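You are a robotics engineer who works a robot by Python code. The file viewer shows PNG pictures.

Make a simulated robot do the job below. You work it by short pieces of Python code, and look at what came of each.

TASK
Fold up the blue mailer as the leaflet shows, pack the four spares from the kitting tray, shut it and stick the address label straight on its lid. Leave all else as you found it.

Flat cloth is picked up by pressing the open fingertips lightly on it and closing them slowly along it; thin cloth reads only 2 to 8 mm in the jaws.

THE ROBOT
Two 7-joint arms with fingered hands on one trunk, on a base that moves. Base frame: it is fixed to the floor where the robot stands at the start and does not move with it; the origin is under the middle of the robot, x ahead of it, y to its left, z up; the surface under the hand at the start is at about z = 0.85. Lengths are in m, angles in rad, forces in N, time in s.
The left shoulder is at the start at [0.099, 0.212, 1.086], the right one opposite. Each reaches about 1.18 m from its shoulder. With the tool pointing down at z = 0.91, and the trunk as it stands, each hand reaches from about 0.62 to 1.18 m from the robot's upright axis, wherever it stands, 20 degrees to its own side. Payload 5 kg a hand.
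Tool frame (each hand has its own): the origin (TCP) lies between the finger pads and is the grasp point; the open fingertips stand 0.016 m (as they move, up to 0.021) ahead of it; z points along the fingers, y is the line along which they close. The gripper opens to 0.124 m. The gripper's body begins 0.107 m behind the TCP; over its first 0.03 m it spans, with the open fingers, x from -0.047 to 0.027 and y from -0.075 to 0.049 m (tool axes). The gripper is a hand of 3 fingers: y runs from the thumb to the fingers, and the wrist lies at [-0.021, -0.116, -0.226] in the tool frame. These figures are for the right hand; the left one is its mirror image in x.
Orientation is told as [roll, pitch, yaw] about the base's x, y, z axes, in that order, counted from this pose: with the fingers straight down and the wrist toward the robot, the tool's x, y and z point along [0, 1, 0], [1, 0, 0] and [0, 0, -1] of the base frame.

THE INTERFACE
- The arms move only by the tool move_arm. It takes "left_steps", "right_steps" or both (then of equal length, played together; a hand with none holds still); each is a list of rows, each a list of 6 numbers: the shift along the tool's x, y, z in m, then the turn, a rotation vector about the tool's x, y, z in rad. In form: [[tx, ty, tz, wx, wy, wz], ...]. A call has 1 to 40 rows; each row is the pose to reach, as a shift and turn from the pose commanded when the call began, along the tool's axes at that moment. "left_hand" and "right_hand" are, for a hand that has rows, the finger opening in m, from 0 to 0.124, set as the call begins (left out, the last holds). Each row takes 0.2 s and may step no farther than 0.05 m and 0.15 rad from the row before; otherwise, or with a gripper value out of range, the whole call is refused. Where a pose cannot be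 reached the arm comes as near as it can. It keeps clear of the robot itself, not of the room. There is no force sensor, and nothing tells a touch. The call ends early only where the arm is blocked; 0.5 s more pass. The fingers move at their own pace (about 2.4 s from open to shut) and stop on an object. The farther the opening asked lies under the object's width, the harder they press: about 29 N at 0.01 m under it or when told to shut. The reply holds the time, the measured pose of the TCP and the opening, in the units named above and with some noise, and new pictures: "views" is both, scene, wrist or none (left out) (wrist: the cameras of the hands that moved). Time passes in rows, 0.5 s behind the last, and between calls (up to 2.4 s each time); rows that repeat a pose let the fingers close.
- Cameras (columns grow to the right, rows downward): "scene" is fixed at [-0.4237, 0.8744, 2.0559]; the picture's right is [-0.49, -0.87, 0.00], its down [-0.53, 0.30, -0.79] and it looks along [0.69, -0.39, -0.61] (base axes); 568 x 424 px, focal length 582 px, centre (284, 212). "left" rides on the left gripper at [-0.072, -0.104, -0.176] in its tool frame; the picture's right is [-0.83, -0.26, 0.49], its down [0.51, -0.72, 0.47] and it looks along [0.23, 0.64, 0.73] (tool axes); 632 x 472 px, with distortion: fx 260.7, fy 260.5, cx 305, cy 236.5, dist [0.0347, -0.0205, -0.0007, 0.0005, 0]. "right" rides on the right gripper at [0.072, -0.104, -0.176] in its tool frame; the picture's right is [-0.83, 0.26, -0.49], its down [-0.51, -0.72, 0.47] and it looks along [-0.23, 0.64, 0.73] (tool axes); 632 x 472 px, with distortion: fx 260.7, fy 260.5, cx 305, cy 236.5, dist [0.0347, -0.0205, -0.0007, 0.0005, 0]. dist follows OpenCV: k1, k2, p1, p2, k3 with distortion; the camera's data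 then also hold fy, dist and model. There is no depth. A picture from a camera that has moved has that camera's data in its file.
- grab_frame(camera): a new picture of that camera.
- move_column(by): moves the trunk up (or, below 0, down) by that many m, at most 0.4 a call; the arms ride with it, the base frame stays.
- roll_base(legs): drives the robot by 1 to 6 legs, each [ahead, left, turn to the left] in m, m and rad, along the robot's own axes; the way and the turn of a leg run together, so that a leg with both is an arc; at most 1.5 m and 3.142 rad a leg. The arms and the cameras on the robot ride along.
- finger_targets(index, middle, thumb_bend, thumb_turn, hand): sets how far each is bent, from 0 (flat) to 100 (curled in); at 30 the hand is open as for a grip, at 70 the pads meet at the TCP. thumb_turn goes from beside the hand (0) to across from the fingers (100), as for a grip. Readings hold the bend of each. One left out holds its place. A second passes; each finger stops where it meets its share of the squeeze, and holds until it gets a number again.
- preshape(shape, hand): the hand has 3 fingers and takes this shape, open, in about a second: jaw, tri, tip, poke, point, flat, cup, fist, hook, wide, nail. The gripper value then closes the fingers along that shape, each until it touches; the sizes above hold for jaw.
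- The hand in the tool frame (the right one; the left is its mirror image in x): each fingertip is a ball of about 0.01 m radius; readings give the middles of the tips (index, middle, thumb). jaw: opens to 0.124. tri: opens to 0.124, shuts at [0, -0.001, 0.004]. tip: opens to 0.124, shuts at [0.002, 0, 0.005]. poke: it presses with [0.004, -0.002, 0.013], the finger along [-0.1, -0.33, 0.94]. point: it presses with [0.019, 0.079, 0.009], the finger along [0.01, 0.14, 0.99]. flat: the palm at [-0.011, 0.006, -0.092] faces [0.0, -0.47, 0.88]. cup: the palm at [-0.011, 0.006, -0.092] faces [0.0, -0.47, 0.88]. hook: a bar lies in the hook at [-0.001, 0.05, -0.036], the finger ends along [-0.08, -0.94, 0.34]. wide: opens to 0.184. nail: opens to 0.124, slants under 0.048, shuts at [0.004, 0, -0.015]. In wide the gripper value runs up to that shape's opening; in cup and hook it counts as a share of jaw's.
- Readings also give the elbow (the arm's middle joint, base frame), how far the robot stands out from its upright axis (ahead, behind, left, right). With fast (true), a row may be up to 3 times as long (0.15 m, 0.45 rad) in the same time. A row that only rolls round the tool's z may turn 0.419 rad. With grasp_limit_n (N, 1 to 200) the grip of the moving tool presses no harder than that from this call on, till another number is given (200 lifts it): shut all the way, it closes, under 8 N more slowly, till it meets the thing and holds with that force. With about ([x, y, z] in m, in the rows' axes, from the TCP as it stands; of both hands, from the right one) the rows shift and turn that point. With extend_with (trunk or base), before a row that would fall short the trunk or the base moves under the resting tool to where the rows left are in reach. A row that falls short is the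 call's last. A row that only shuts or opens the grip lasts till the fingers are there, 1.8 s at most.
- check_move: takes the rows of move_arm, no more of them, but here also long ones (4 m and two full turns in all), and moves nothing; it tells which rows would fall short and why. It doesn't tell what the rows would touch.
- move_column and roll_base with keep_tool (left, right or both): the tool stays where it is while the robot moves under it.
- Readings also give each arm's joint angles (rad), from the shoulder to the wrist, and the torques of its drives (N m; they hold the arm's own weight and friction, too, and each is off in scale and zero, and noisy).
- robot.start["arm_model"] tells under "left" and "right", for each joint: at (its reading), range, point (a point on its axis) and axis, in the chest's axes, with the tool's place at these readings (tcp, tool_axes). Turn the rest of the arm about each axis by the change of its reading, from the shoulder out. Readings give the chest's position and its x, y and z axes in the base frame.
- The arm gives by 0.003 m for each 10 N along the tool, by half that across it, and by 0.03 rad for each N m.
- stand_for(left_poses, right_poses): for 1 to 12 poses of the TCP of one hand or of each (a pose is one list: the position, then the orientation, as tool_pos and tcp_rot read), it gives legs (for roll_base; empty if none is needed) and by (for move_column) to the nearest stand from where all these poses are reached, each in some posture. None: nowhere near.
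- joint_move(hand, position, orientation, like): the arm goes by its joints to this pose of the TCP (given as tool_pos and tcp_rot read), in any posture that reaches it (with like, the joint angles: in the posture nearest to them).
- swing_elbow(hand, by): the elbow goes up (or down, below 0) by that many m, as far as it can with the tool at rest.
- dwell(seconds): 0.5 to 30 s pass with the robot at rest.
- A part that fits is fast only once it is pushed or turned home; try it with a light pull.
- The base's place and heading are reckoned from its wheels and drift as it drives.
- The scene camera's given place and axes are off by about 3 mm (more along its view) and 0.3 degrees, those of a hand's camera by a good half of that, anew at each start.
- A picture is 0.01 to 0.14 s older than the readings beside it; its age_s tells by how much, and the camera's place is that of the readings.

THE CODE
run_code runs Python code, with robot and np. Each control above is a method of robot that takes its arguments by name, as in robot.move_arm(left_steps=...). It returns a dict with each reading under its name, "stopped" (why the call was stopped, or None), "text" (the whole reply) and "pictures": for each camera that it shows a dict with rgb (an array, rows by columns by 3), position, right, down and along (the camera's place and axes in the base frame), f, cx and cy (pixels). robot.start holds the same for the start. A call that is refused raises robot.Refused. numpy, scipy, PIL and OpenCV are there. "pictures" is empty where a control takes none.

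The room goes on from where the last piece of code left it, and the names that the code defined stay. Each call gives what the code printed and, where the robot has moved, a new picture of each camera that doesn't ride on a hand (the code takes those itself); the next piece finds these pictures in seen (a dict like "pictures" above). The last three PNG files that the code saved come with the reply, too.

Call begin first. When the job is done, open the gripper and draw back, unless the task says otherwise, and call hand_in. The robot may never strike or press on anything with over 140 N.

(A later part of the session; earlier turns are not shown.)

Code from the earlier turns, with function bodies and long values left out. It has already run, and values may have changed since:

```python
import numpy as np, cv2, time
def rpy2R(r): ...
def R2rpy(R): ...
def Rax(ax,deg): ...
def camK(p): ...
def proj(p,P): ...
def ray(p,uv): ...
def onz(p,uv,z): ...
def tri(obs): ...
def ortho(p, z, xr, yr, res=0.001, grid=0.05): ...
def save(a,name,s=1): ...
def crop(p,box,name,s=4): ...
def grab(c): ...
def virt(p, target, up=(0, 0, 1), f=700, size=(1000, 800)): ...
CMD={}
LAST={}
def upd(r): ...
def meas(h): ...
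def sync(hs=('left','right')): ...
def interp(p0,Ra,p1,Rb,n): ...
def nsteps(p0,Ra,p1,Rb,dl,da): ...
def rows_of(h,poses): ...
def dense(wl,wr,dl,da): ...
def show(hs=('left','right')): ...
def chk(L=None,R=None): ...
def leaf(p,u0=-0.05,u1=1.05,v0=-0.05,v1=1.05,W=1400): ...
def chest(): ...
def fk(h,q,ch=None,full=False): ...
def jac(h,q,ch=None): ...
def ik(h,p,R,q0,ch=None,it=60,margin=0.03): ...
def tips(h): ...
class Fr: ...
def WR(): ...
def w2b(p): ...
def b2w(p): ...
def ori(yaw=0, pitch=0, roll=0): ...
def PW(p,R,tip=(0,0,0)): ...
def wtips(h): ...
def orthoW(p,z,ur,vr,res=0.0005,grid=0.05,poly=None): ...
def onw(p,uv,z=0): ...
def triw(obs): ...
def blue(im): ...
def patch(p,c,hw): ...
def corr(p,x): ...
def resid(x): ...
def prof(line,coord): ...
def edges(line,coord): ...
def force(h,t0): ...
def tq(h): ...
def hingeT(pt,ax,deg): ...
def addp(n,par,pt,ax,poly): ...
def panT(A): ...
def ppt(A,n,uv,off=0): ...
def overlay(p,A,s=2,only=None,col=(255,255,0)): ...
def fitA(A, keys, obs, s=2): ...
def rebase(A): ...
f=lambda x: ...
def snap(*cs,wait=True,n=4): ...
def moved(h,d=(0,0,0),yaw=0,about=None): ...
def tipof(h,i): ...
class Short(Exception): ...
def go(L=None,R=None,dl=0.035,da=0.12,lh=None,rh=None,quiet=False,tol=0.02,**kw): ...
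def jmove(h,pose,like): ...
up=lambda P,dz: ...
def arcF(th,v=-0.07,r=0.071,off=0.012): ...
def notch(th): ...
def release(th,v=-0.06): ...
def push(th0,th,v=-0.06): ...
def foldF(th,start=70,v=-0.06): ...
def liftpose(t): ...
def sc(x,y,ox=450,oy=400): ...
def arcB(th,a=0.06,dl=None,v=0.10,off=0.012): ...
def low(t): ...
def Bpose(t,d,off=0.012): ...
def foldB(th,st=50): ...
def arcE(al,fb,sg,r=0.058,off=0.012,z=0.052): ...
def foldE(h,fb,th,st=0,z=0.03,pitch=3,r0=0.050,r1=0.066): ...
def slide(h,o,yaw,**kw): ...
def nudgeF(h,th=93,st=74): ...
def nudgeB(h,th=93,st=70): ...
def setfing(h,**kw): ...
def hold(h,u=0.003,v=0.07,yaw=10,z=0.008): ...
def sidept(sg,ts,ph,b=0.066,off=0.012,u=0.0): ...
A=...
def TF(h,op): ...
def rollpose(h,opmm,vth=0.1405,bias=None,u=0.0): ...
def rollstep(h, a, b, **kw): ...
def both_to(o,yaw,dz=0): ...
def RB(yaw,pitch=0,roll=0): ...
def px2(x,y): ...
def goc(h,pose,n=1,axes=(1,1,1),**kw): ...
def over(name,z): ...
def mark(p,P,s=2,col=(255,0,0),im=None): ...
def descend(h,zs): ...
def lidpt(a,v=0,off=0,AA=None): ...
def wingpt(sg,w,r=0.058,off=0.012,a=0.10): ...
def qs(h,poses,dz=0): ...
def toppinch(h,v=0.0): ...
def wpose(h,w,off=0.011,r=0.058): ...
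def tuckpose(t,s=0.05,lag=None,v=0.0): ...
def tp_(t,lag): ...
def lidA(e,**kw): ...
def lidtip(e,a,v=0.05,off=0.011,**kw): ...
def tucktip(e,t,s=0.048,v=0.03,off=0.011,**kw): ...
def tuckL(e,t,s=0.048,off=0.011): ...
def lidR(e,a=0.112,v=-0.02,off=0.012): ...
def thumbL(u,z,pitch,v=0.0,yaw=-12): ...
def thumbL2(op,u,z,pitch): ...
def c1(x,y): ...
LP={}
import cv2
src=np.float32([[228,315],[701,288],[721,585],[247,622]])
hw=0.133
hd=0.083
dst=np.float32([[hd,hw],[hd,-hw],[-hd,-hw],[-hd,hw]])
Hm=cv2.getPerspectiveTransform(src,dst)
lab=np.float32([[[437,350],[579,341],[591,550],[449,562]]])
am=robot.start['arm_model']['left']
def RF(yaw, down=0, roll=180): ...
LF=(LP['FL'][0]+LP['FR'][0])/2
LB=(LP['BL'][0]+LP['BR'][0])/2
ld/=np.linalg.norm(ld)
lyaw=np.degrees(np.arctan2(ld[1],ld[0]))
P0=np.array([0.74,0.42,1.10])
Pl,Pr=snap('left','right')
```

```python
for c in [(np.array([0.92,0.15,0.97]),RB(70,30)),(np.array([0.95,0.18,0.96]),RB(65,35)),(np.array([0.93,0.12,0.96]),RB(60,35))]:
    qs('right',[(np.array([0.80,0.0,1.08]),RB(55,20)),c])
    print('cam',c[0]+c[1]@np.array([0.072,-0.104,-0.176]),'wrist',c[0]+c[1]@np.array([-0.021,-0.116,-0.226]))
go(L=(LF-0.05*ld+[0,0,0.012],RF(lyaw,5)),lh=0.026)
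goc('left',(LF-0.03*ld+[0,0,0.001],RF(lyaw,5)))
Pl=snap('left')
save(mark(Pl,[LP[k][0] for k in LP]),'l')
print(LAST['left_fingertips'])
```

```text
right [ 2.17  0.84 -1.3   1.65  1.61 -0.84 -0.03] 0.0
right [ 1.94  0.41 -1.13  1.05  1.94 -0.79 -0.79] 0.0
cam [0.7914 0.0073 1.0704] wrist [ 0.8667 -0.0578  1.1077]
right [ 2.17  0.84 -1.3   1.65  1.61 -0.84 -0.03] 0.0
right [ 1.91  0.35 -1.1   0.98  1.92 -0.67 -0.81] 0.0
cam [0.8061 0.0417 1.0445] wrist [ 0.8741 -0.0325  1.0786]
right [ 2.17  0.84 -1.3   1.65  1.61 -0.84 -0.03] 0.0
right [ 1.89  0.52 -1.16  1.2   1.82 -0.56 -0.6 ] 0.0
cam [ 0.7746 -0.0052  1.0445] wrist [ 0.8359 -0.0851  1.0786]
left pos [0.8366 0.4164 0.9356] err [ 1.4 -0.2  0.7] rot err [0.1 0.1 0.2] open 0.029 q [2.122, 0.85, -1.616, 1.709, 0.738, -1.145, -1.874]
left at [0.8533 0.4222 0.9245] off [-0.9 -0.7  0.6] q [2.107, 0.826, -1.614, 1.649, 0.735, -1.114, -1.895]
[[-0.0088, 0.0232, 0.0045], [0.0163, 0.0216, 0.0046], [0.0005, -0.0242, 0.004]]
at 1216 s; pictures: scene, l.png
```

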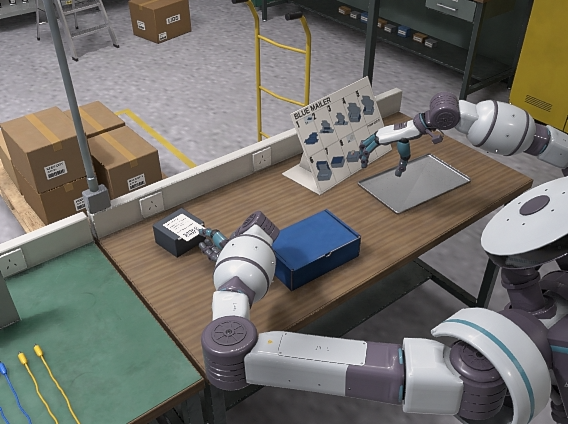

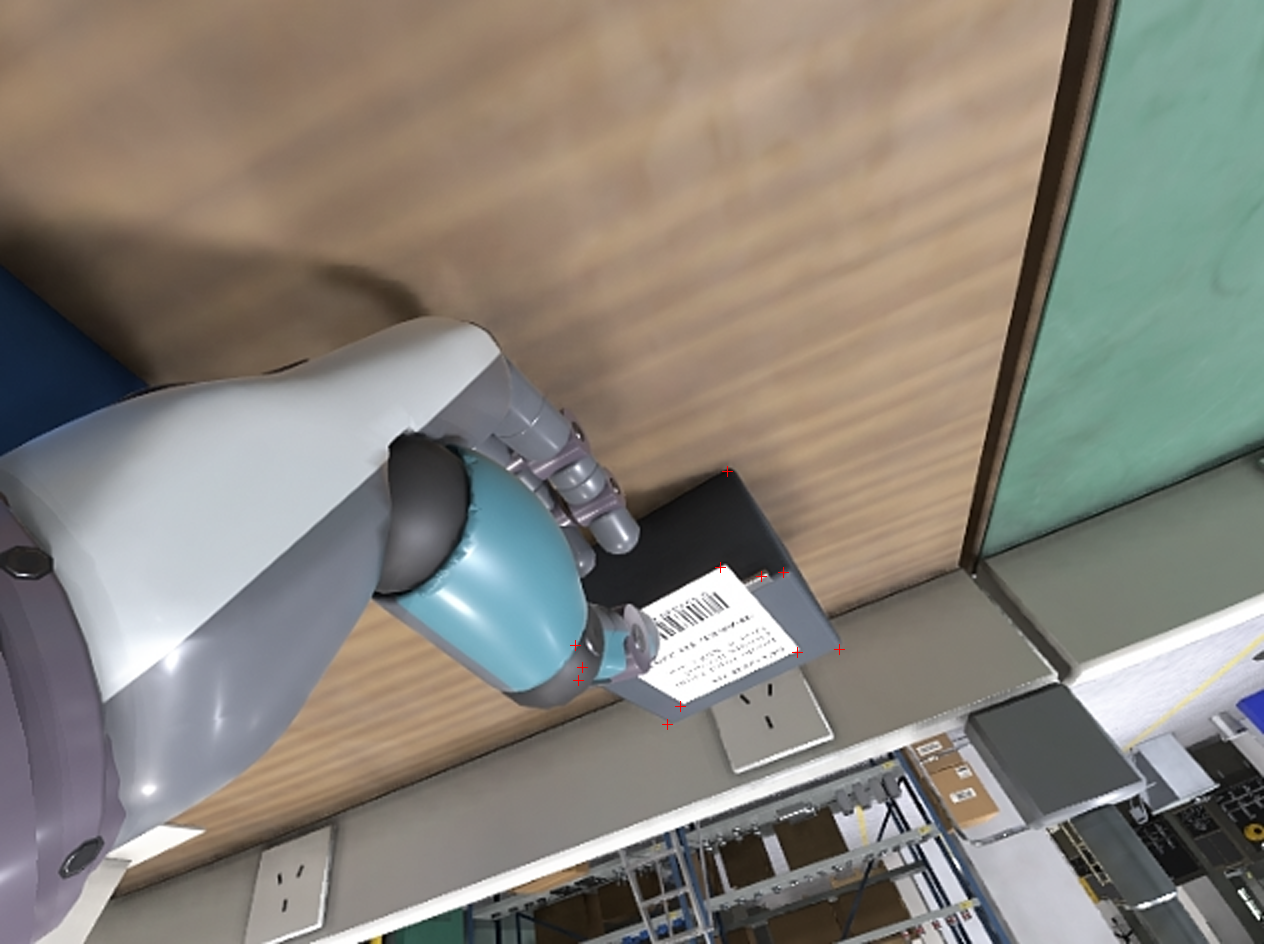

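```python
go(R=[(np.array([0.80,0.0,1.08]),RB(55,20)),(np.array([0.93,0.14,0.97]),RB(62,35))])
go(L=(LF-0.005*ld+[0,0,0.0005],RF(lyaw,5)),dl=0.012)
goc('left',(LF+0.008*ld+[0,0,0.0005],RF(lyaw,5)))
Pl,Pr=snap('left','right')
crop(Pl,(260,230,430,370),'l',6)
V=virt(Pr,LF,f=1400,size=(1000,700)); save(mark(V,[LP[k][0] for k in LP]+list(tips('left')),s=1),'r')
print(LAST['left_fingertips']); print(tips('left'))
```

```text
right pos [0.9286 0.1407 0.9672] err [-1.4  0.7 -2.8] rot err [-0.1  0.3  0. ] open 0.083 q [1.909, 0.476, -1.147, 1.161, 1.85, -0.606, -0.639]
left pos [0.8779 0.4302 0.9246] err [-0.  -0.6  1.2] rot err [0.1 0.1 0.2] open 0.0244 q [2.121, 0.794, -1.627, 1.566, 0.763, -1.073, -1.93]
left at [0.8905 0.4346 0.9228] off [ 0.2 -0.2 -0.6] q [2.119, 0.777, -1.623, 1.525, 0.771, -1.058, -1.951]
[[-0.0088, 0.0232, 0.0045], [0.0163, 0.0216, 0.0046], [0.0005, -0.0242, 0.004]]
[[0.89   0.4439 0.8993]
 [0.8982 0.4202 0.9008]
 [0.8965 0.4361 0.9465]]
at 1221 s; pictures: scene, l.png, r.png
```

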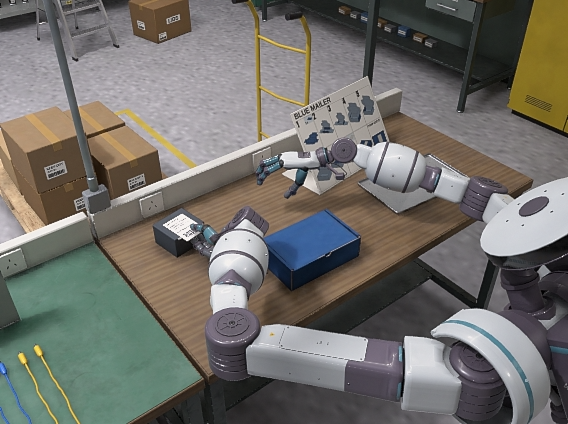

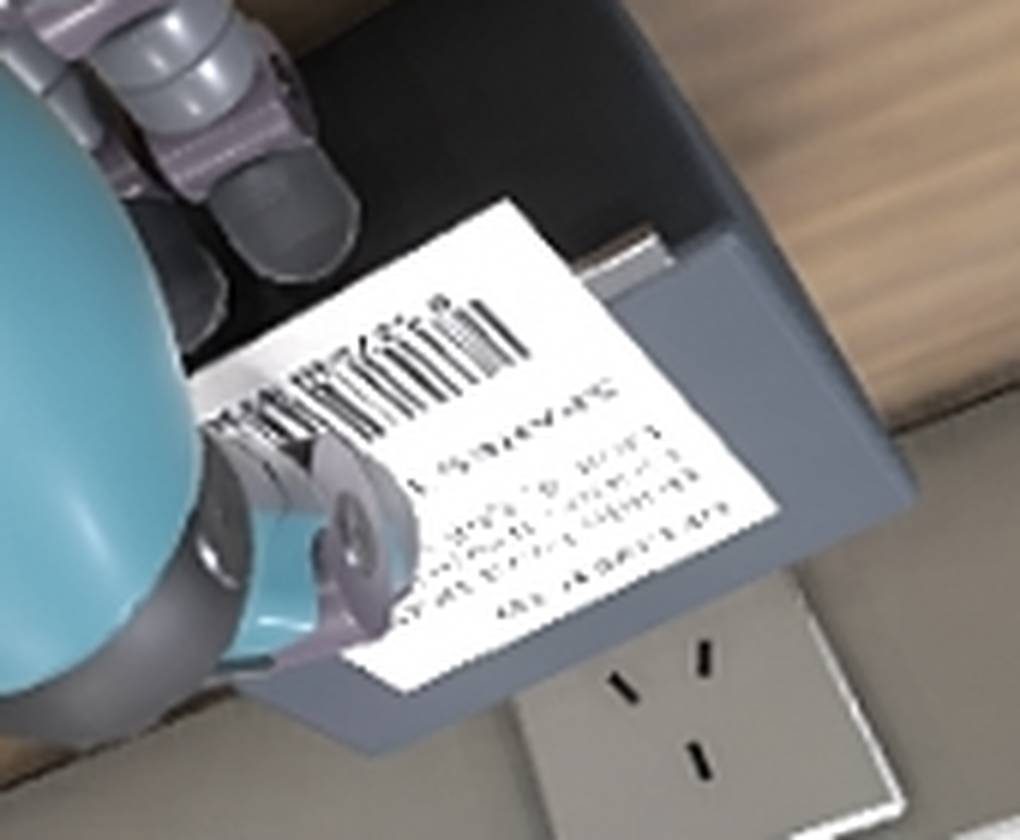

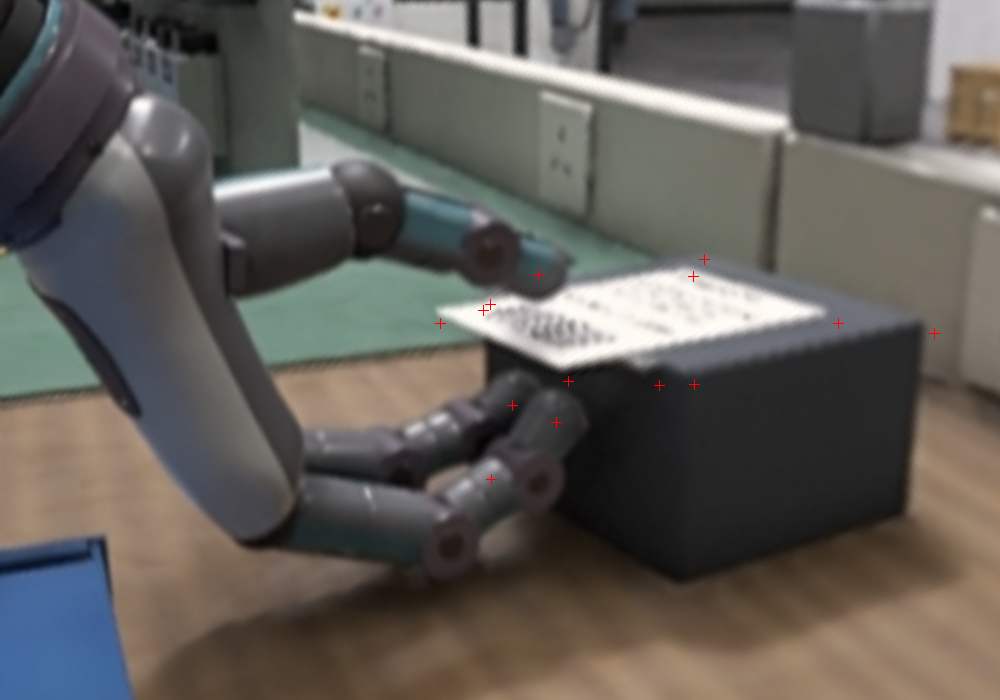

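```python
go(L=moved('left',(0,0,0.0015)))
go(L=CMD['left'],lh=0.0,grasp_limit_n=15)
upd(robot.dwell(seconds=1.0))
Pl,Pr=snap('left','right')
crop(Pl,(260,230,430,370),'l',6)
V=virt(Pr,LF,f=1400,size=(1000,700)); save(mark(V,list(tips('left')),s=1),'r')
print(LAST['left_fingertips'],LAST['left_opening'],LAST['left_bend']); show()
```

```text
left pos [0.8902 0.4349 0.9261] err [-0.1  0.1  1.2] rot err [0.1 0.1 0.3] open 0.0244 q [2.122, 0.777, -1.621, 1.527, 0.775, -1.061, -1.953]
left pos [0.8905 0.435  0.9262] err [0.2 0.2 1.3] rot err [0.1 0.1 0.3] open 0.0004 q [2.122, 0.777, -1.621, 1.525, 0.773, -1.059, -1.953]
[[-0.0098, 0.0062, 0.005], [0.0152, 0.0078, 0.0038], [-0.0007, -0.0092, 0.0024]] 0.0004 [70.0, 71.0, 70.0, 100.0]
left pos [0.8903 0.4348 0.9263] err [ 0.  -0.   1.4] rot err [ 0.1 -0.1  0.2] open 0.0004 q [2.121, 0.777, -1.621, 1.527, 0.773, -1.059, -1.953]
right pos [0.9294 0.1406 0.9685] err [-0.6  0.6 -1.5] rot err [-0.1  0.2  0. ] open 0.083 q [1.913, 0.48, -1.148, 1.166, 1.847, -0.602, -0.632]
at 1225 s; pictures: scene, l.png, r.png
```

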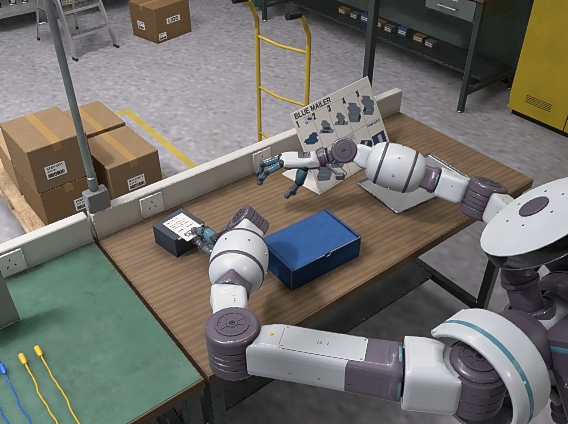

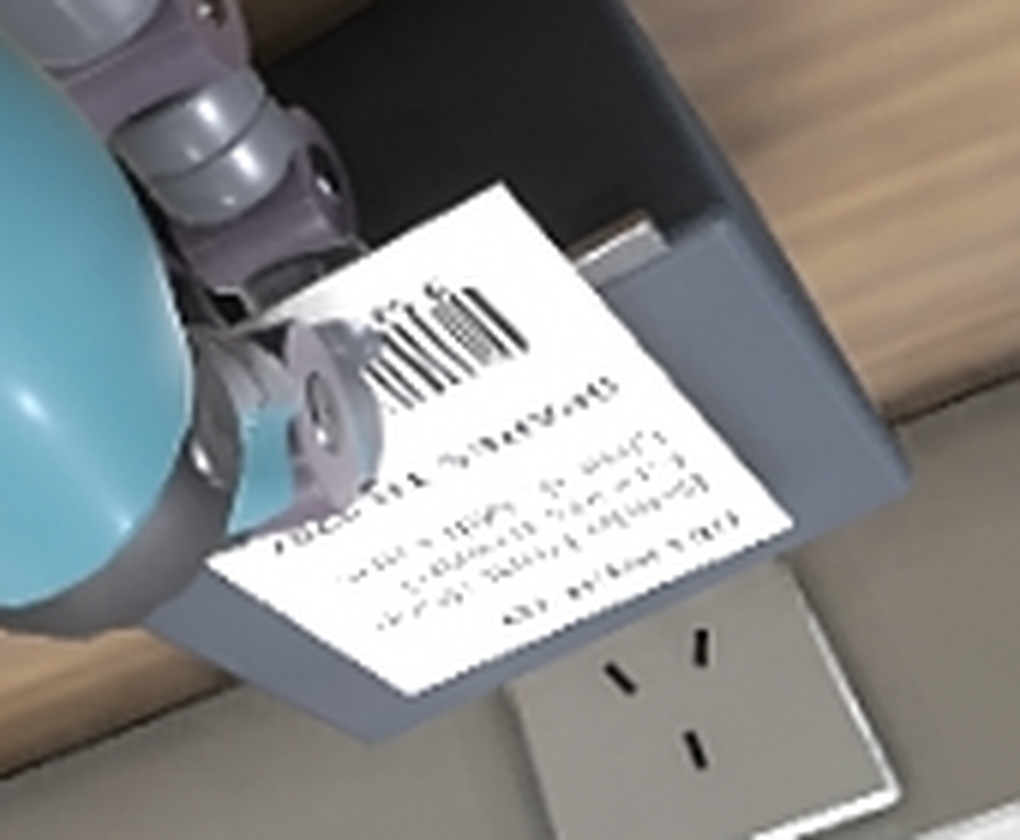

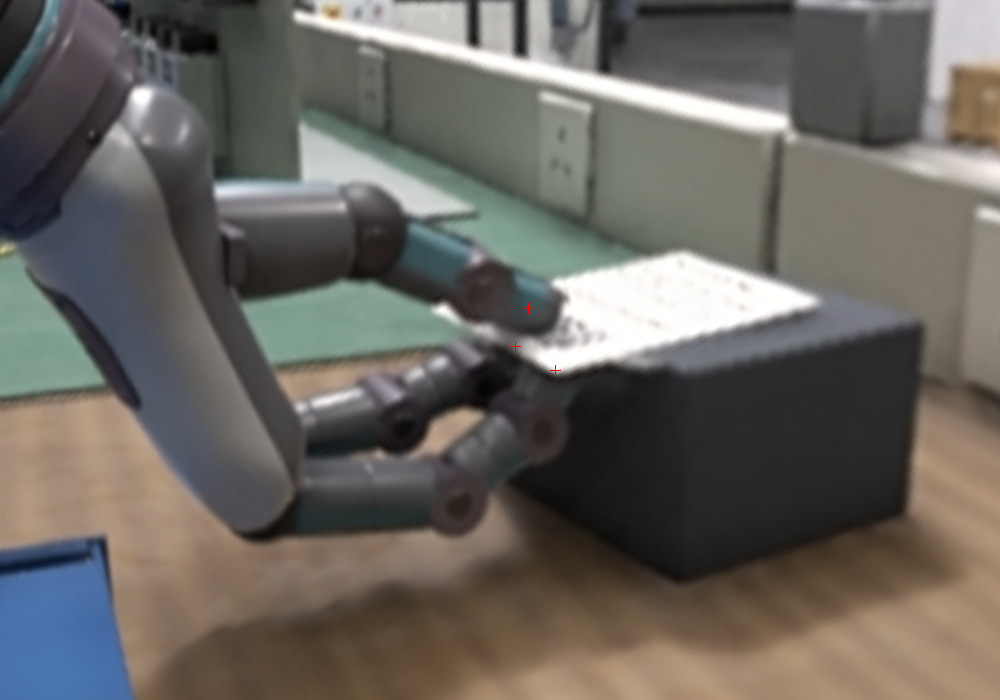

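```python
p,R=CMD['left']
go(L=(p-0.01*ld+[0,0,0.02],R),dl=0.006)
Pr=snap('right')
V=virt(Pr,LF,f=1400,size=(1000,700)); save(mark(V,list(tips('left')),s=1),'r0')
go(L=(p-0.04*ld+[0,0,0.07],R),dl=0.015)
upd(robot.dwell(seconds=1.0))
Pl,Pr=snap('left','right')
crop(Pl,(260,230,430,370),'l',6)
V=virt(Pr,CMD['left'][0]+0.03*ld,f=1400,size=(1000,700)); save(mark(V,list(tips('left')),s=1),'r')
print(LAST['left_fingertips'],LAST['left_opening'],LAST['left_bend']); show()
```

```text
left pos [0.8824 0.4326 0.9449] err [ 1.6  0.9 -0. ] rot err [0.1 0.1 0.3] open 0.0004 q [2.142, 0.792, -1.609, 1.56, 0.789, -1.091, -1.96]
left pos [0.8516 0.4226 0.9963] err [-0.7  0.3  1.4] rot err [0.1 0.1 0.2] open 0.0004 q [2.19, 0.833, -1.588, 1.662, 0.827, -1.175, -1.958]
[[-0.007, 0.0059, 0.006], [0.0152, 0.0078, 0.0038], [-0.0001, -0.0089, 0.0029]] 0.0004 [71.0, 70.0, 70.0, 100.0]
left pos [0.8523 0.4226 0.9954] err [0.  0.3 0.5] rot err [0.1 0.1 0.2] open 0.0004 q [2.19, 0.833, -1.588, 1.662, 0.826, -1.175, -1.958]
right pos [0.9295 0.1406 0.9685] err [-0.5  0.6 -1.5] rot err [-0.1  0.2  0. ] open 0.083 q [1.906, 0.478, -1.147, 1.162, 1.848, -0.6, -0.639]
at 1229 s; pictures: scene, r0.png, l.png, r.png
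```

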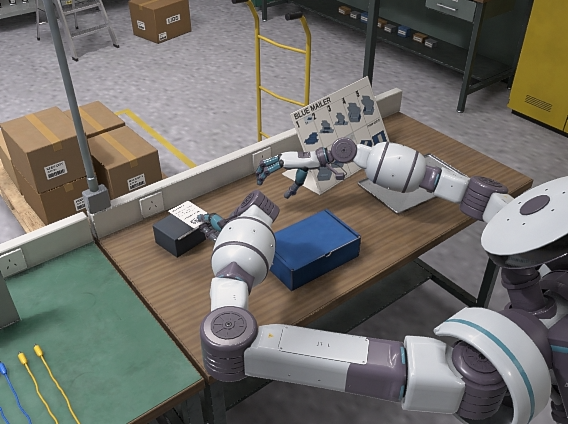

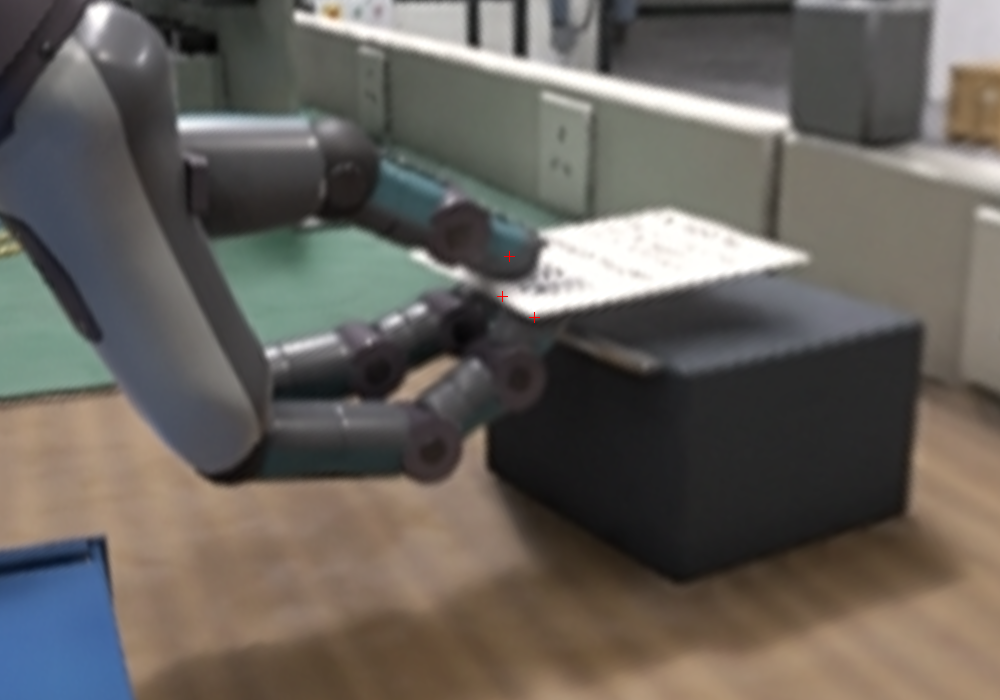

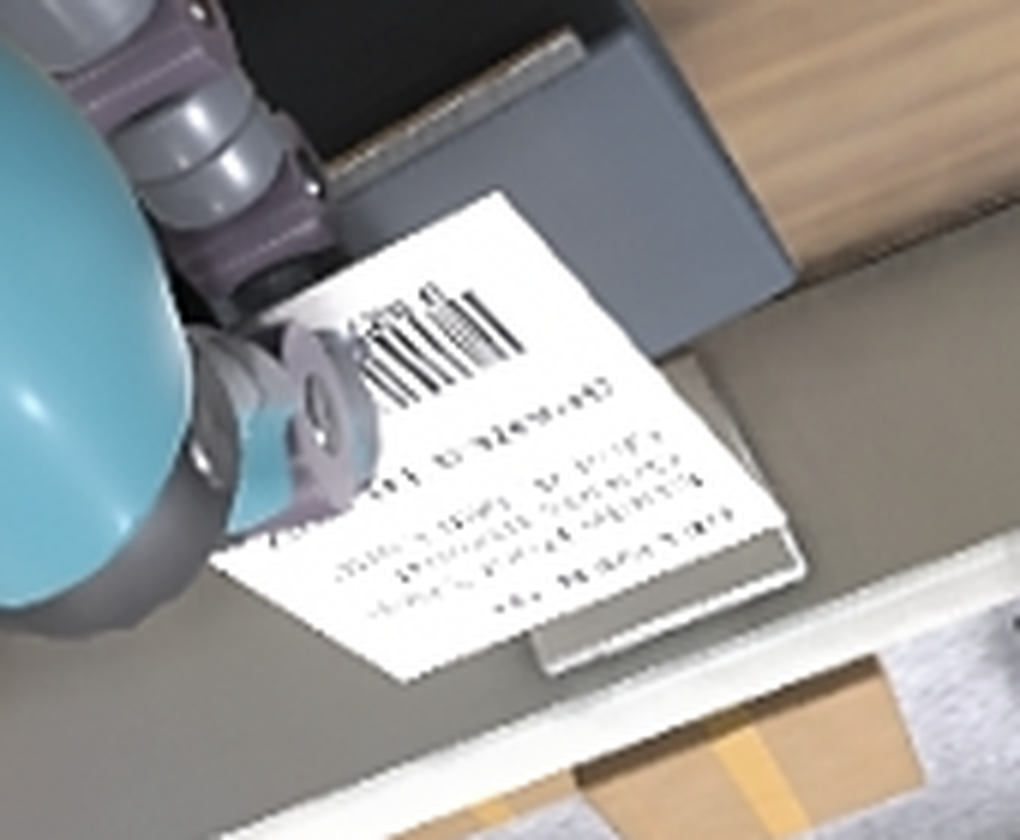

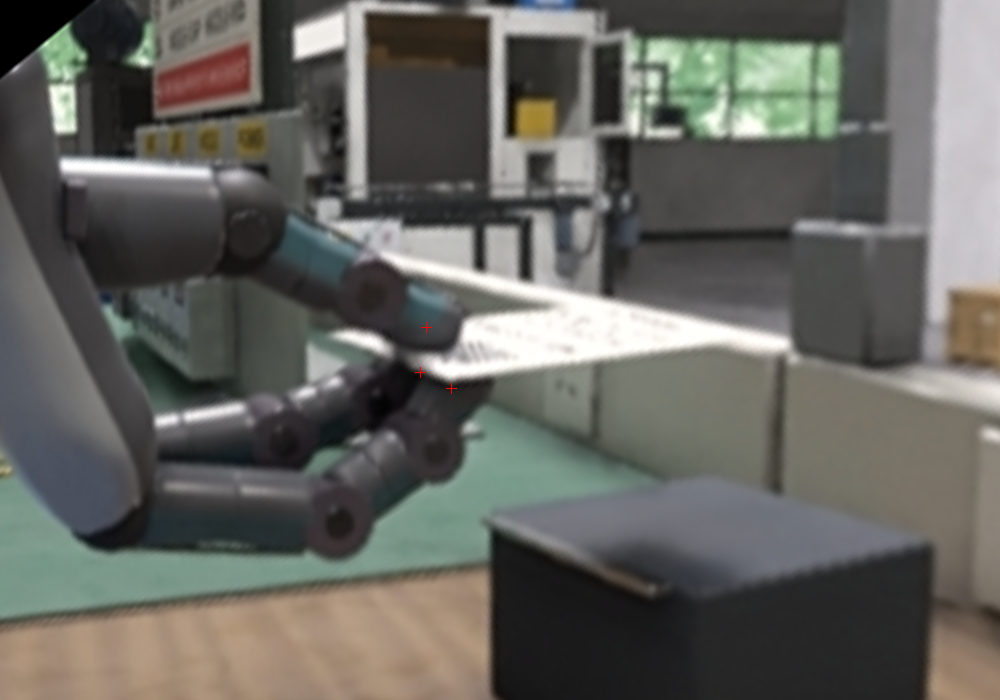

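```python
def cl(x,y): return (260+x/6-0.5,230+y/6-0.5)
from scipy.optimize import least_squares
from scipy.spatial.transform import Rotation as Rot
LW,LL=0.0762,0.1143
LC={'FL':np.array([-LL/2,LW/2,0]),'FR':np.array([-LL/2,-LW/2,0]),'BL':np.array([LL/2,LW/2,0]),'BR':np.array([LL/2,-LW/2,0])}
def fitlab(obs,c0,R0):
    def res(x):
        R=Rot.from_rotvec(x[3:]).as_matrix()@R0
        return np.concatenate([(np.ravel(proj(p,c0+x[:3]+R@LC[k]))[:2]-np.array(uv))*260/p['f'] for p,k,uv in obs])
    s=least_squares(res,np.zeros(6),x_scale=[.001]*3+[.01]*3)
    return c0+s.x[:3],Rot.from_rotvec(s.x[3:]).as_matrix()@R0,np.round(s.fun,1)
obs=[(Pl,'FL',cl(499,191)),(Pl,'BL',cl(786,521)),(Pl,'BR',cl(406,684)),(V,'FL',(330,335)),(V,'FR',(452,381)),(V,'BR',(728,342))]
c,Rl,r=fitlab(obs,CMD['left'][0]+0.049*ld,Rax('z',lyaw))
print(c,Rot.from_matrix(Rl).as_euler('ZYX',degrees=True),r)
pm,Rm=meas('left')[:2]
cT=Rm.T@(c-pm); RT=Rm.T@Rl
print(cT); print(RT)
def labpose(u,v,h,a,yaw=0,roll=0):
    # far-edge middle at W(u,v,h), label inclined a deg (far end down)
    Rl=WR()@Rax('z',yaw)@Rax('y',a)@Rax('x',roll)
    c=w2b([u,v,h])-Rl@np.array([LL/2,0,0])
    R=Rl@RT.T
    return (c-R@cT,R)
Rpre=PW([0.13,-0.05,0.19],ori(88,0,0))
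qs('right',[(np.array([0.90,0.12,1.05]),RB(75,20)),Rpre,PW([0.047,-0.02,0.10],ori(88,0,0))])
qs('left',[(np.array([0.74,0.33,1.05]),RF(12,20)),labpose(0.057,-0.02,0.12,26),labpose(0.057,-0.02,0.083,26),labpose(0.0,-0.02,0.083,26)])
```

```text
[0.8951 0.4406 0.9976] [18.954  -1.5041  3.444 ] [-0.4 -0.2  1.1 -0.3 -0.3 -0.6 -1.3 -0.2 -1.4 -0.3  4.1 -0.5]
[-0.0035 -0.0063  0.0459]
[[-0.0074 -0.9983  0.0579]
 [-0.1147 -0.0566 -0.9918]
 [ 0.9934 -0.014  -0.1141]]
right [ 2.11  0.41 -1.18  1.    1.93 -1.05 -0.73] 0.0
right [ 2.21  0.34 -1.29  0.98  1.93 -1.42 -0.86] 0.0
right [ 2.09  0.47 -1.33  1.37  1.85 -1.24 -0.67] 0.0
left [ 2.32  0.86 -1.52  1.9   1.2  -1.44 -2.01] 0.0
left [ 2.3   0.59 -1.48  1.98  1.4  -1.56 -1.74] 0.0
left [ 2.26  0.59 -1.52  2.    1.34 -1.53 -1.72] 0.0
left [ 2.27  0.62 -1.51  2.14  1.35 -1.56 -1.61] 0.0001
at 1229 s; pictures: none, as the robot has not moved
```

```python
go(R=[(np.array([0.90,0.12,1.05]),RB(75,20)),Rpre],rh=0.026)
go(L=[(np.array([0.74,0.33,1.05]),RF(12,20)),labpose(0.057,-0.02,0.125,26)],dl=0.025,da=0.08)
upd(robot.dwell(seconds=0.5))
Pl,Pr,Ps=snap('left','right','scene')
def labW(h='left'):
    pm,Rm=meas(h)[:2]
    return [pm+Rm@(cT+RT@LC[k]) for k in ('FL','FR','BR','BL')]
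save(mark(Pl,labW(),im=overlay(Pl,lidA(0,tuck=90))),'l')
save(mark(Pr,labW(),im=overlay(Pr,lidA(0,tuck=90))),'r')
print(wtips('left'),wtips('right'))
```

```text
right pos [0.828  0.1115 1.038 ] err [ 1.7 -0.9 -2. ] rot err [0.1 0.2 0.1] open 0.0266 q [2.187, 0.335, -1.251, 0.972, 1.901, -1.431, -0.867]
left pos [0.6592 0.1193 1.0202] err [ 1.1 -1.5  0.5] rot err [ 0.5 -0.1  0.2] open 0.0004 q [2.332, 0.581, -1.492, 1.976, 1.412, -1.564, -1.735]
[[-0.0354 -0.0165  0.1605]
 [-0.0382 -0.0392  0.161 ]
 [-0.0299 -0.0225  0.175 ]] [[ 0.1224 -0.0281  0.1838]
 [ 0.1463 -0.0286  0.1831]
 [ 0.1299 -0.0761  0.1855]]
at 1236 s; pictures: scene, l.png, r.png
```

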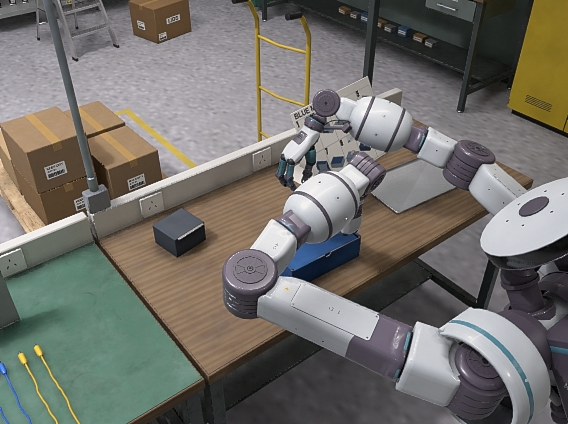

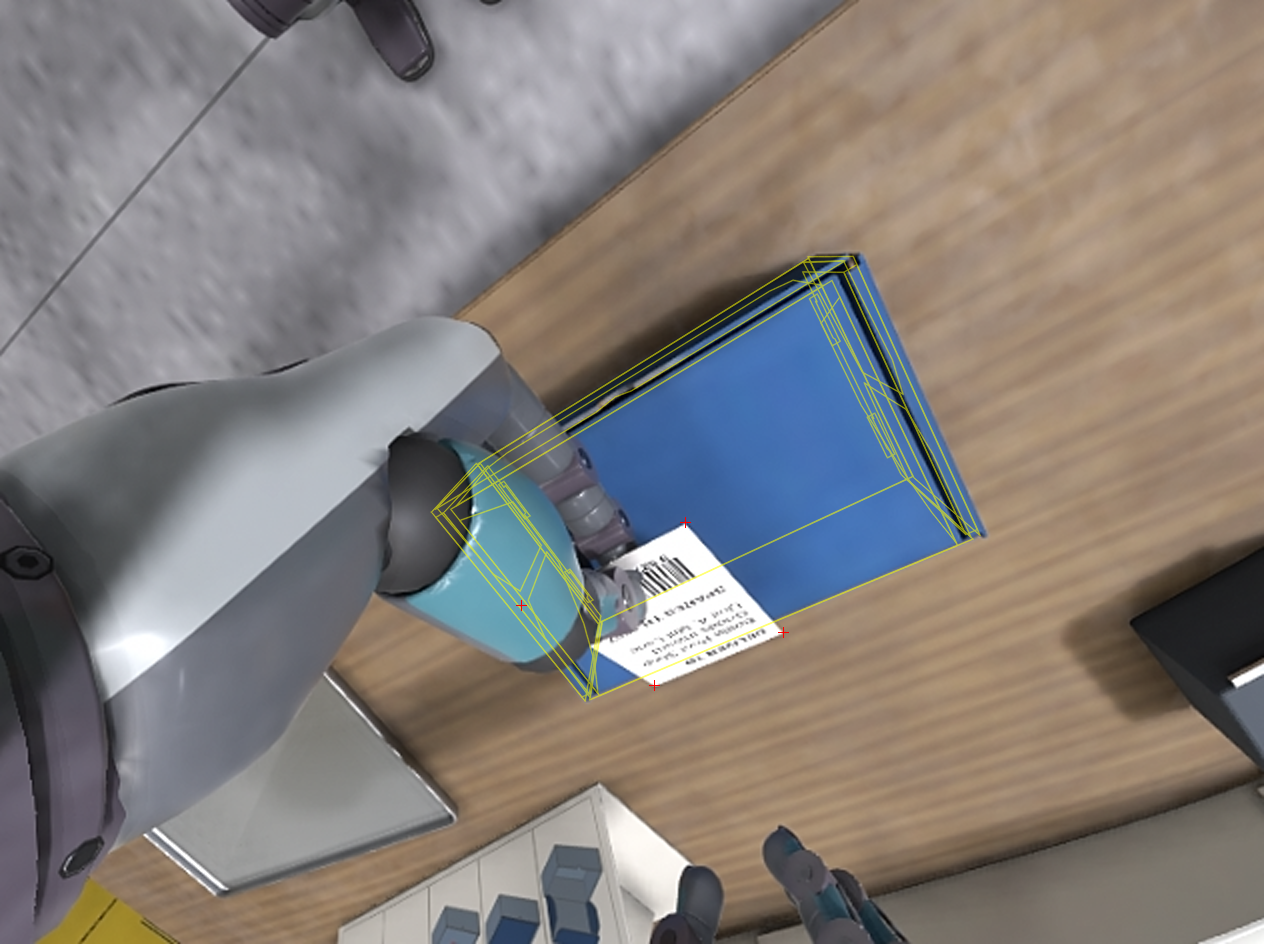

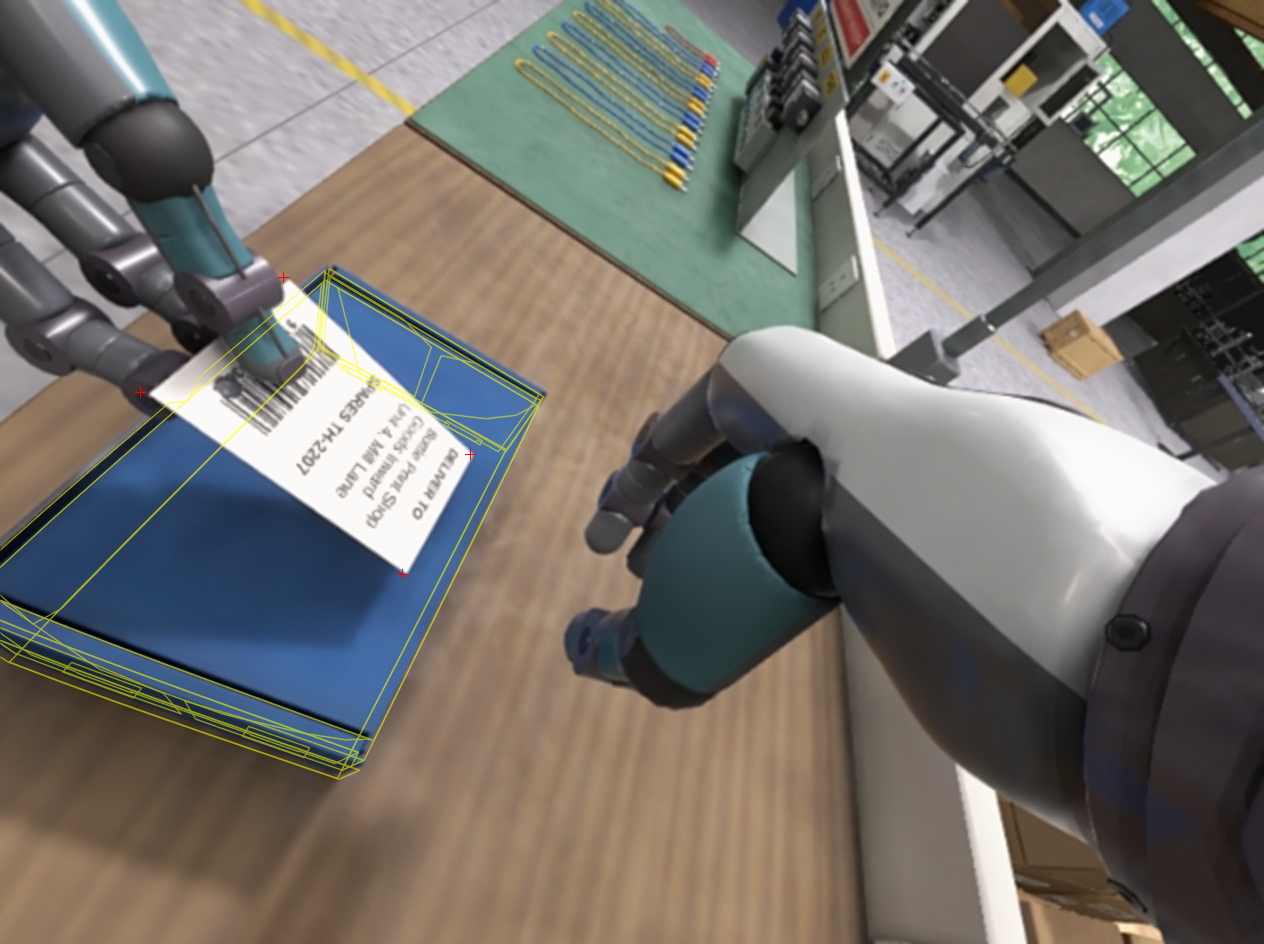

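```python
obs=[(Pl,'FL',px2(686,523)),(Pl,'BL',px2(783,632)),(Pl,'BR',px2(654,686)),(Pr,'FL',px2(291,281)),(Pr,'FR',px2(149,394)),(Pr,'BR',px2(406,573)),(Pr,'BL',px2(472,454))]
pm,Rm=meas('left')[:2]
c,Rl,r=fitlab(obs,pm+Rm@cT,Rm@RT)
print(b2w(c),Rot.from_matrix(WR().T@Rl).as_euler('ZYX',degrees=True),r)
print([np.round(b2w(c+Rl@LC[k]),4) for k in LC])
for k,a,b in [('FL',(860,255),(333,265)),('BL',(987,536),(547,394)),('BR',(587,701),(366,765))]:
    print(k,triw([(Pl,px2(*a)),(Pr,px2(*b))]))
o1=orthoW(Pl,0.083,(-0.11,0.11),(-0.16,0.16),res=0.0004,grid=0.02); save(o1,'o1')
o2=orthoW(Pr,0.083,(-0.11,0.11),(-0.16,0.16),res=0.0004,grid=0.02); save(o2,'o2')
```

```text
[ 0.0066 -0.0192  0.1487] [ 0.0907 26.4881 -0.6691] [ 1.3  0.2  0.8 -0.4  1.   0.2 -1.4 -0.7 -0.5 -0.   0.1  1.2 -0.   1.1]
[array([-0.0448,  0.0188,  0.1738]), array([-0.0443, -0.0574,  0.1746]), array([0.0575, 0.0189, 0.1228]), array([ 0.058 , -0.0573,  0.1236])]
FL (array([-0.0809,  0.1303,  0.0831]), [0.0002, 0.0002])
BL (array([0.0838, 0.1307, 0.0821]), [0.0001, 0.0001])
BR (array([ 0.0832, -0.126 ,  0.0815]), [0.0007, 0.0007])
at 1236 s; pictures: o1.png, o2.png
```

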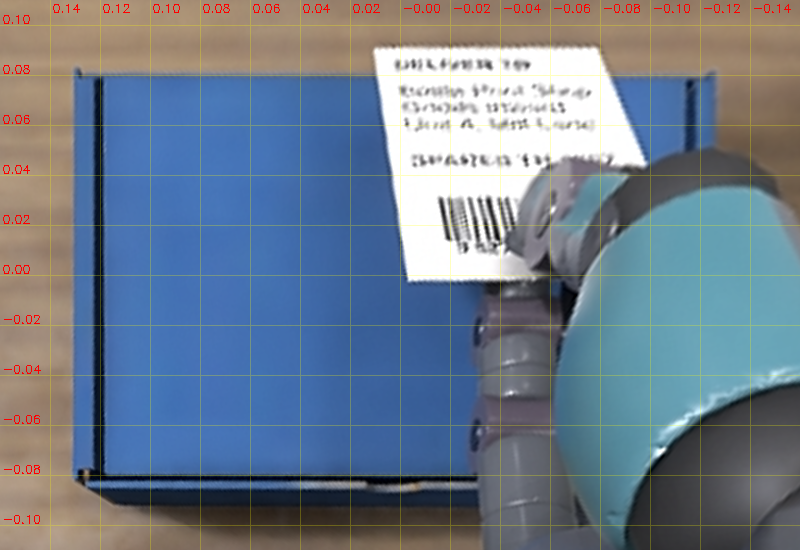

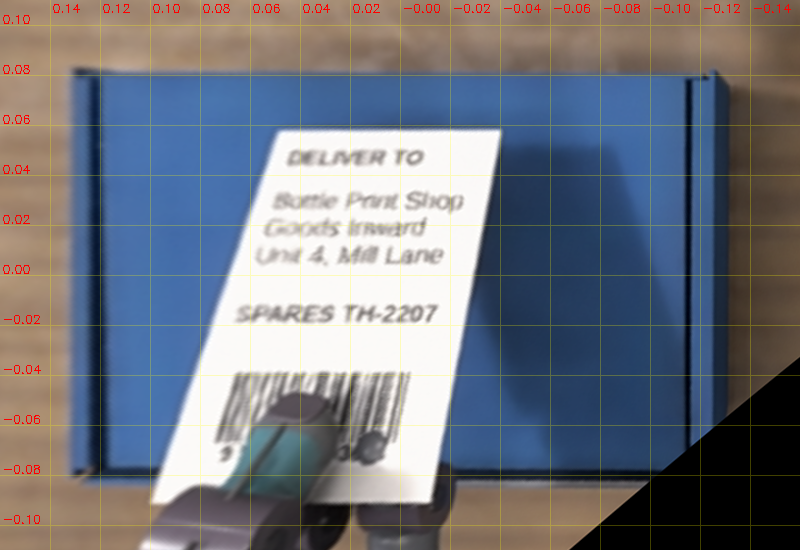

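```python
cT=Rm.T@(c-pm); RT=Rm.T@Rl
UF,VF=0.058,-0.018
go(L=labpose(UF,VF,0.095,26),dl=0.012)
goc('left',labpose(UF,VF,0.088,26))
print(np.round([b2w(p) for p in labW()],4))
Rr=ori(79,2,-5)
ft=np.array(LAST['right_fingertips']); mid=(ft[0]+ft[2])/2
print(ft,mid)
go(R=[PW([0.09,-0.03,0.16],Rr,tip=mid),PW([0.055,VF,0.13],Rr,tip=mid)],dl=0.02)
Pl,Pr=snap('left','right')
save(mark(Pl,labW()),'l')
save(mark(Pr,labW()),'r')
print(wtips('left'),wtips('right'))
print(np.round([b2w(p) for p in labW()],4))
```

```text
left pos [0.6568 0.1207 0.9903] err [-0.2 -1.4  0.3] rot err [0.  0.1 0.3] open 0.0004 q [2.292, 0.586, -1.513, 1.997, 1.361, -1.543, -1.724]
left at [0.6576 0.1219 0.9825] off [ 0.6 -0.2 -0.5] q [2.281, 0.59, -1.518, 1.998, 1.349, -1.536, -1.724]
[[-0.0444  0.0198  0.1376]
 [-0.044  -0.0564  0.1376]
 [ 0.0587 -0.0558  0.0873]
 [ 0.0583  0.0204  0.0873]]
[[ 0.009   0.0228  0.0045]
 [-0.0149  0.0231  0.0051]
 [-0.0002 -0.0249  0.0028]] [ 0.0044 -0.001   0.0036]
right pos [0.7526 0.1371 0.982 ] err [ 0.2  0.6 -2.1] rot err [0.  0.2 0. ] open 0.026 q [2.142, 0.51, -1.339, 1.45, 1.742, -1.134, -0.485]
[[-0.0349 -0.0153  0.124 ]
 [-0.0377 -0.038   0.1242]
 [-0.0295 -0.0215  0.1385]] [[ 0.0552  0.0069  0.1277]
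 [ 0.0787  0.0026  0.1291]
 [ 0.0551 -0.0418  0.1285]]
[[-0.0445  0.0198  0.1376]
 [-0.0439 -0.0564  0.1375]
 [ 0.0588 -0.0556  0.0873]
 [ 0.0582  0.0206  0.0874]]
at 1241 s; pictures: scene, l.png, r.png
```

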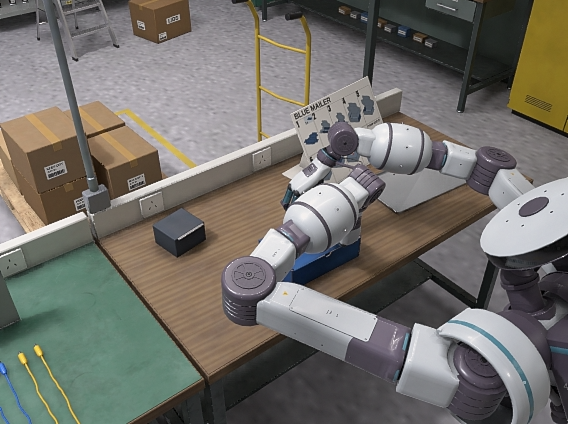

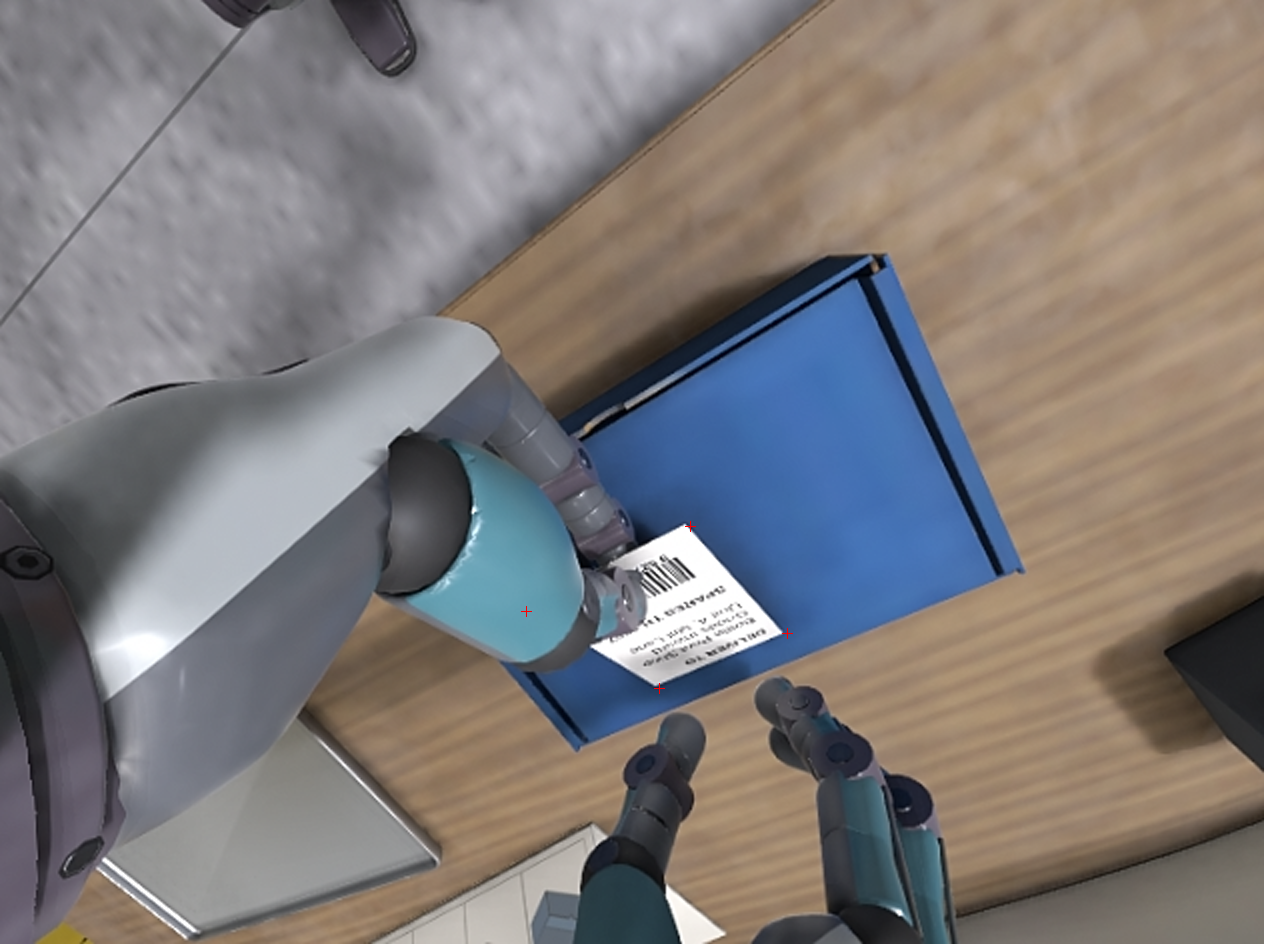

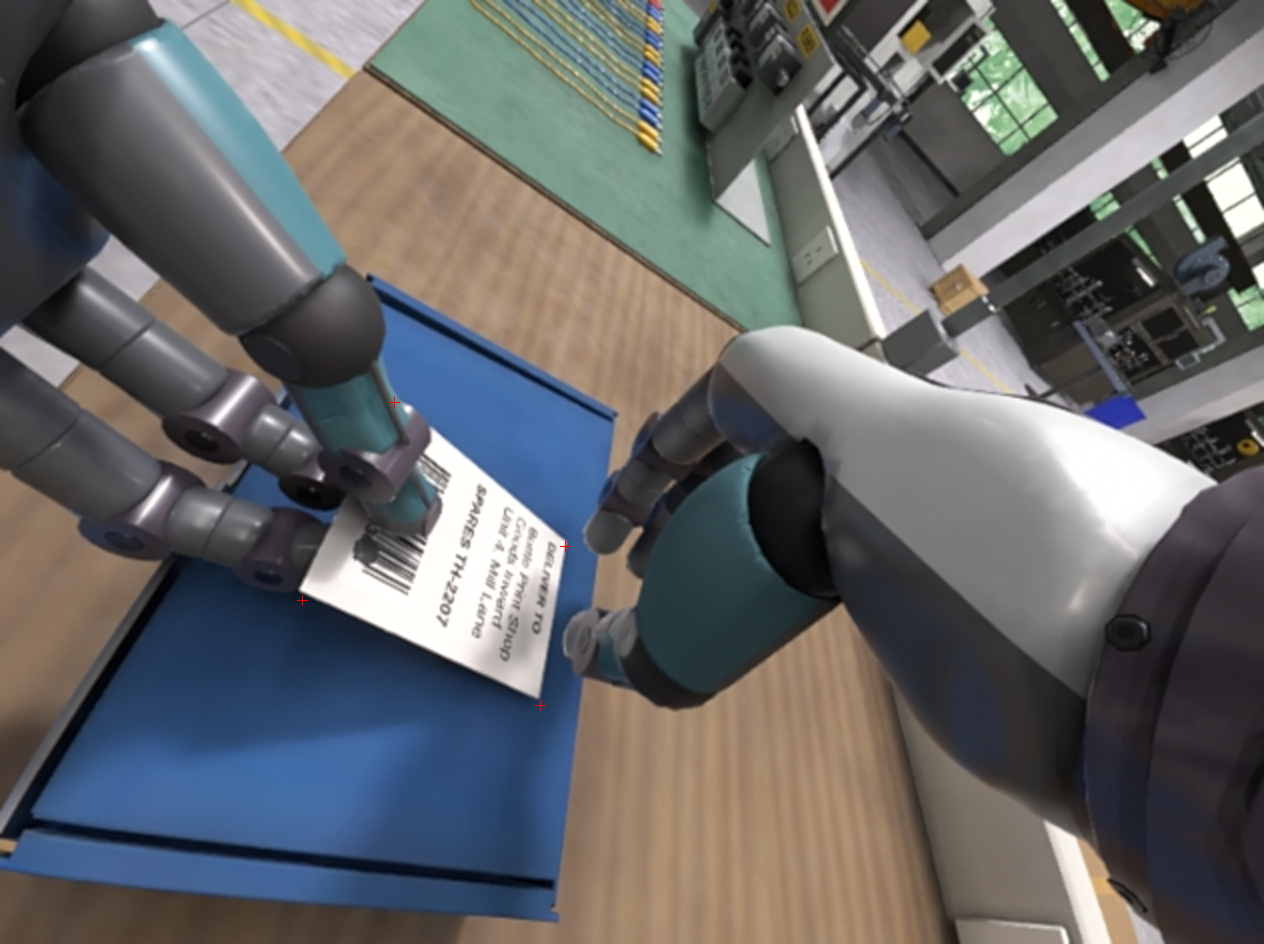

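```python
go(L=moved('left',(0,0,-0.007)),dl=0.003)
print(np.round([b2w(p) for p in labW()],4))
goc('right',PW([0.047,VF,0.108],Rr,tip=mid),dl=0.008)
t0=tq('right'); tl0=tq('left')
Pl,Pr=snap('left','right')
crop(Pr,(120,190,370,400),'r0',4)
for dz in (0.005,0.004,0.003):
    go(R=moved('right',(0,0,-dz)),quiet=True)
    print(np.round(wtips('right'),4).tolist(), force('right',t0), force('left',tl0))
Pl,Pr=snap('left','right')
crop(Pl,(270,230,450,400),'l',5)
crop(Pr,(120,190,370,400),'r',4)
```

```text
left pos [0.6589 0.1222 0.9757] err [ 1.9  0.1 -0.3] rot err [0.1 0.1 0.4] open 0.0004 q [2.274, 0.592, -1.524, 2.0, 1.34, -1.531, -1.723]
[[-0.0431  0.0199  0.1308]
 [-0.0426 -0.0563  0.1307]
 [ 0.0601 -0.0554  0.0805]
 [ 0.0595  0.0208  0.0806]]
right at [0.7452 0.1359 0.9623] off [0.7 0.2 0.2] q [2.119, 0.527, -1.356, 1.489, 1.724, -1.103, -0.471]
[[0.0467, 0.0065, 0.1037], [0.0702, 0.0022, 0.1051], [0.0466, -0.0421, 0.1045]] [-2.2494 -1.0808 -0.9467] [ 1.4429 -0.8688  0.0823]
[[0.0463, 0.0077, 0.1024], [0.0698, 0.0035, 0.1039], [0.0476, -0.0402, 0.1028]] [-2.957  -1.3643 -7.836 ] [-0.6299  0.2326  2.6408]
[[0.046, 0.0077, 0.1027], [0.0695, 0.0035, 0.1042], [0.0472, -0.0392, 0.1032]] [ -3.8234   1.5714 -14.2095] [ 0.8784 -0.8445  1.9452]
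at 1247 s; pictures: scene, r0.png, l.png, r.png
```

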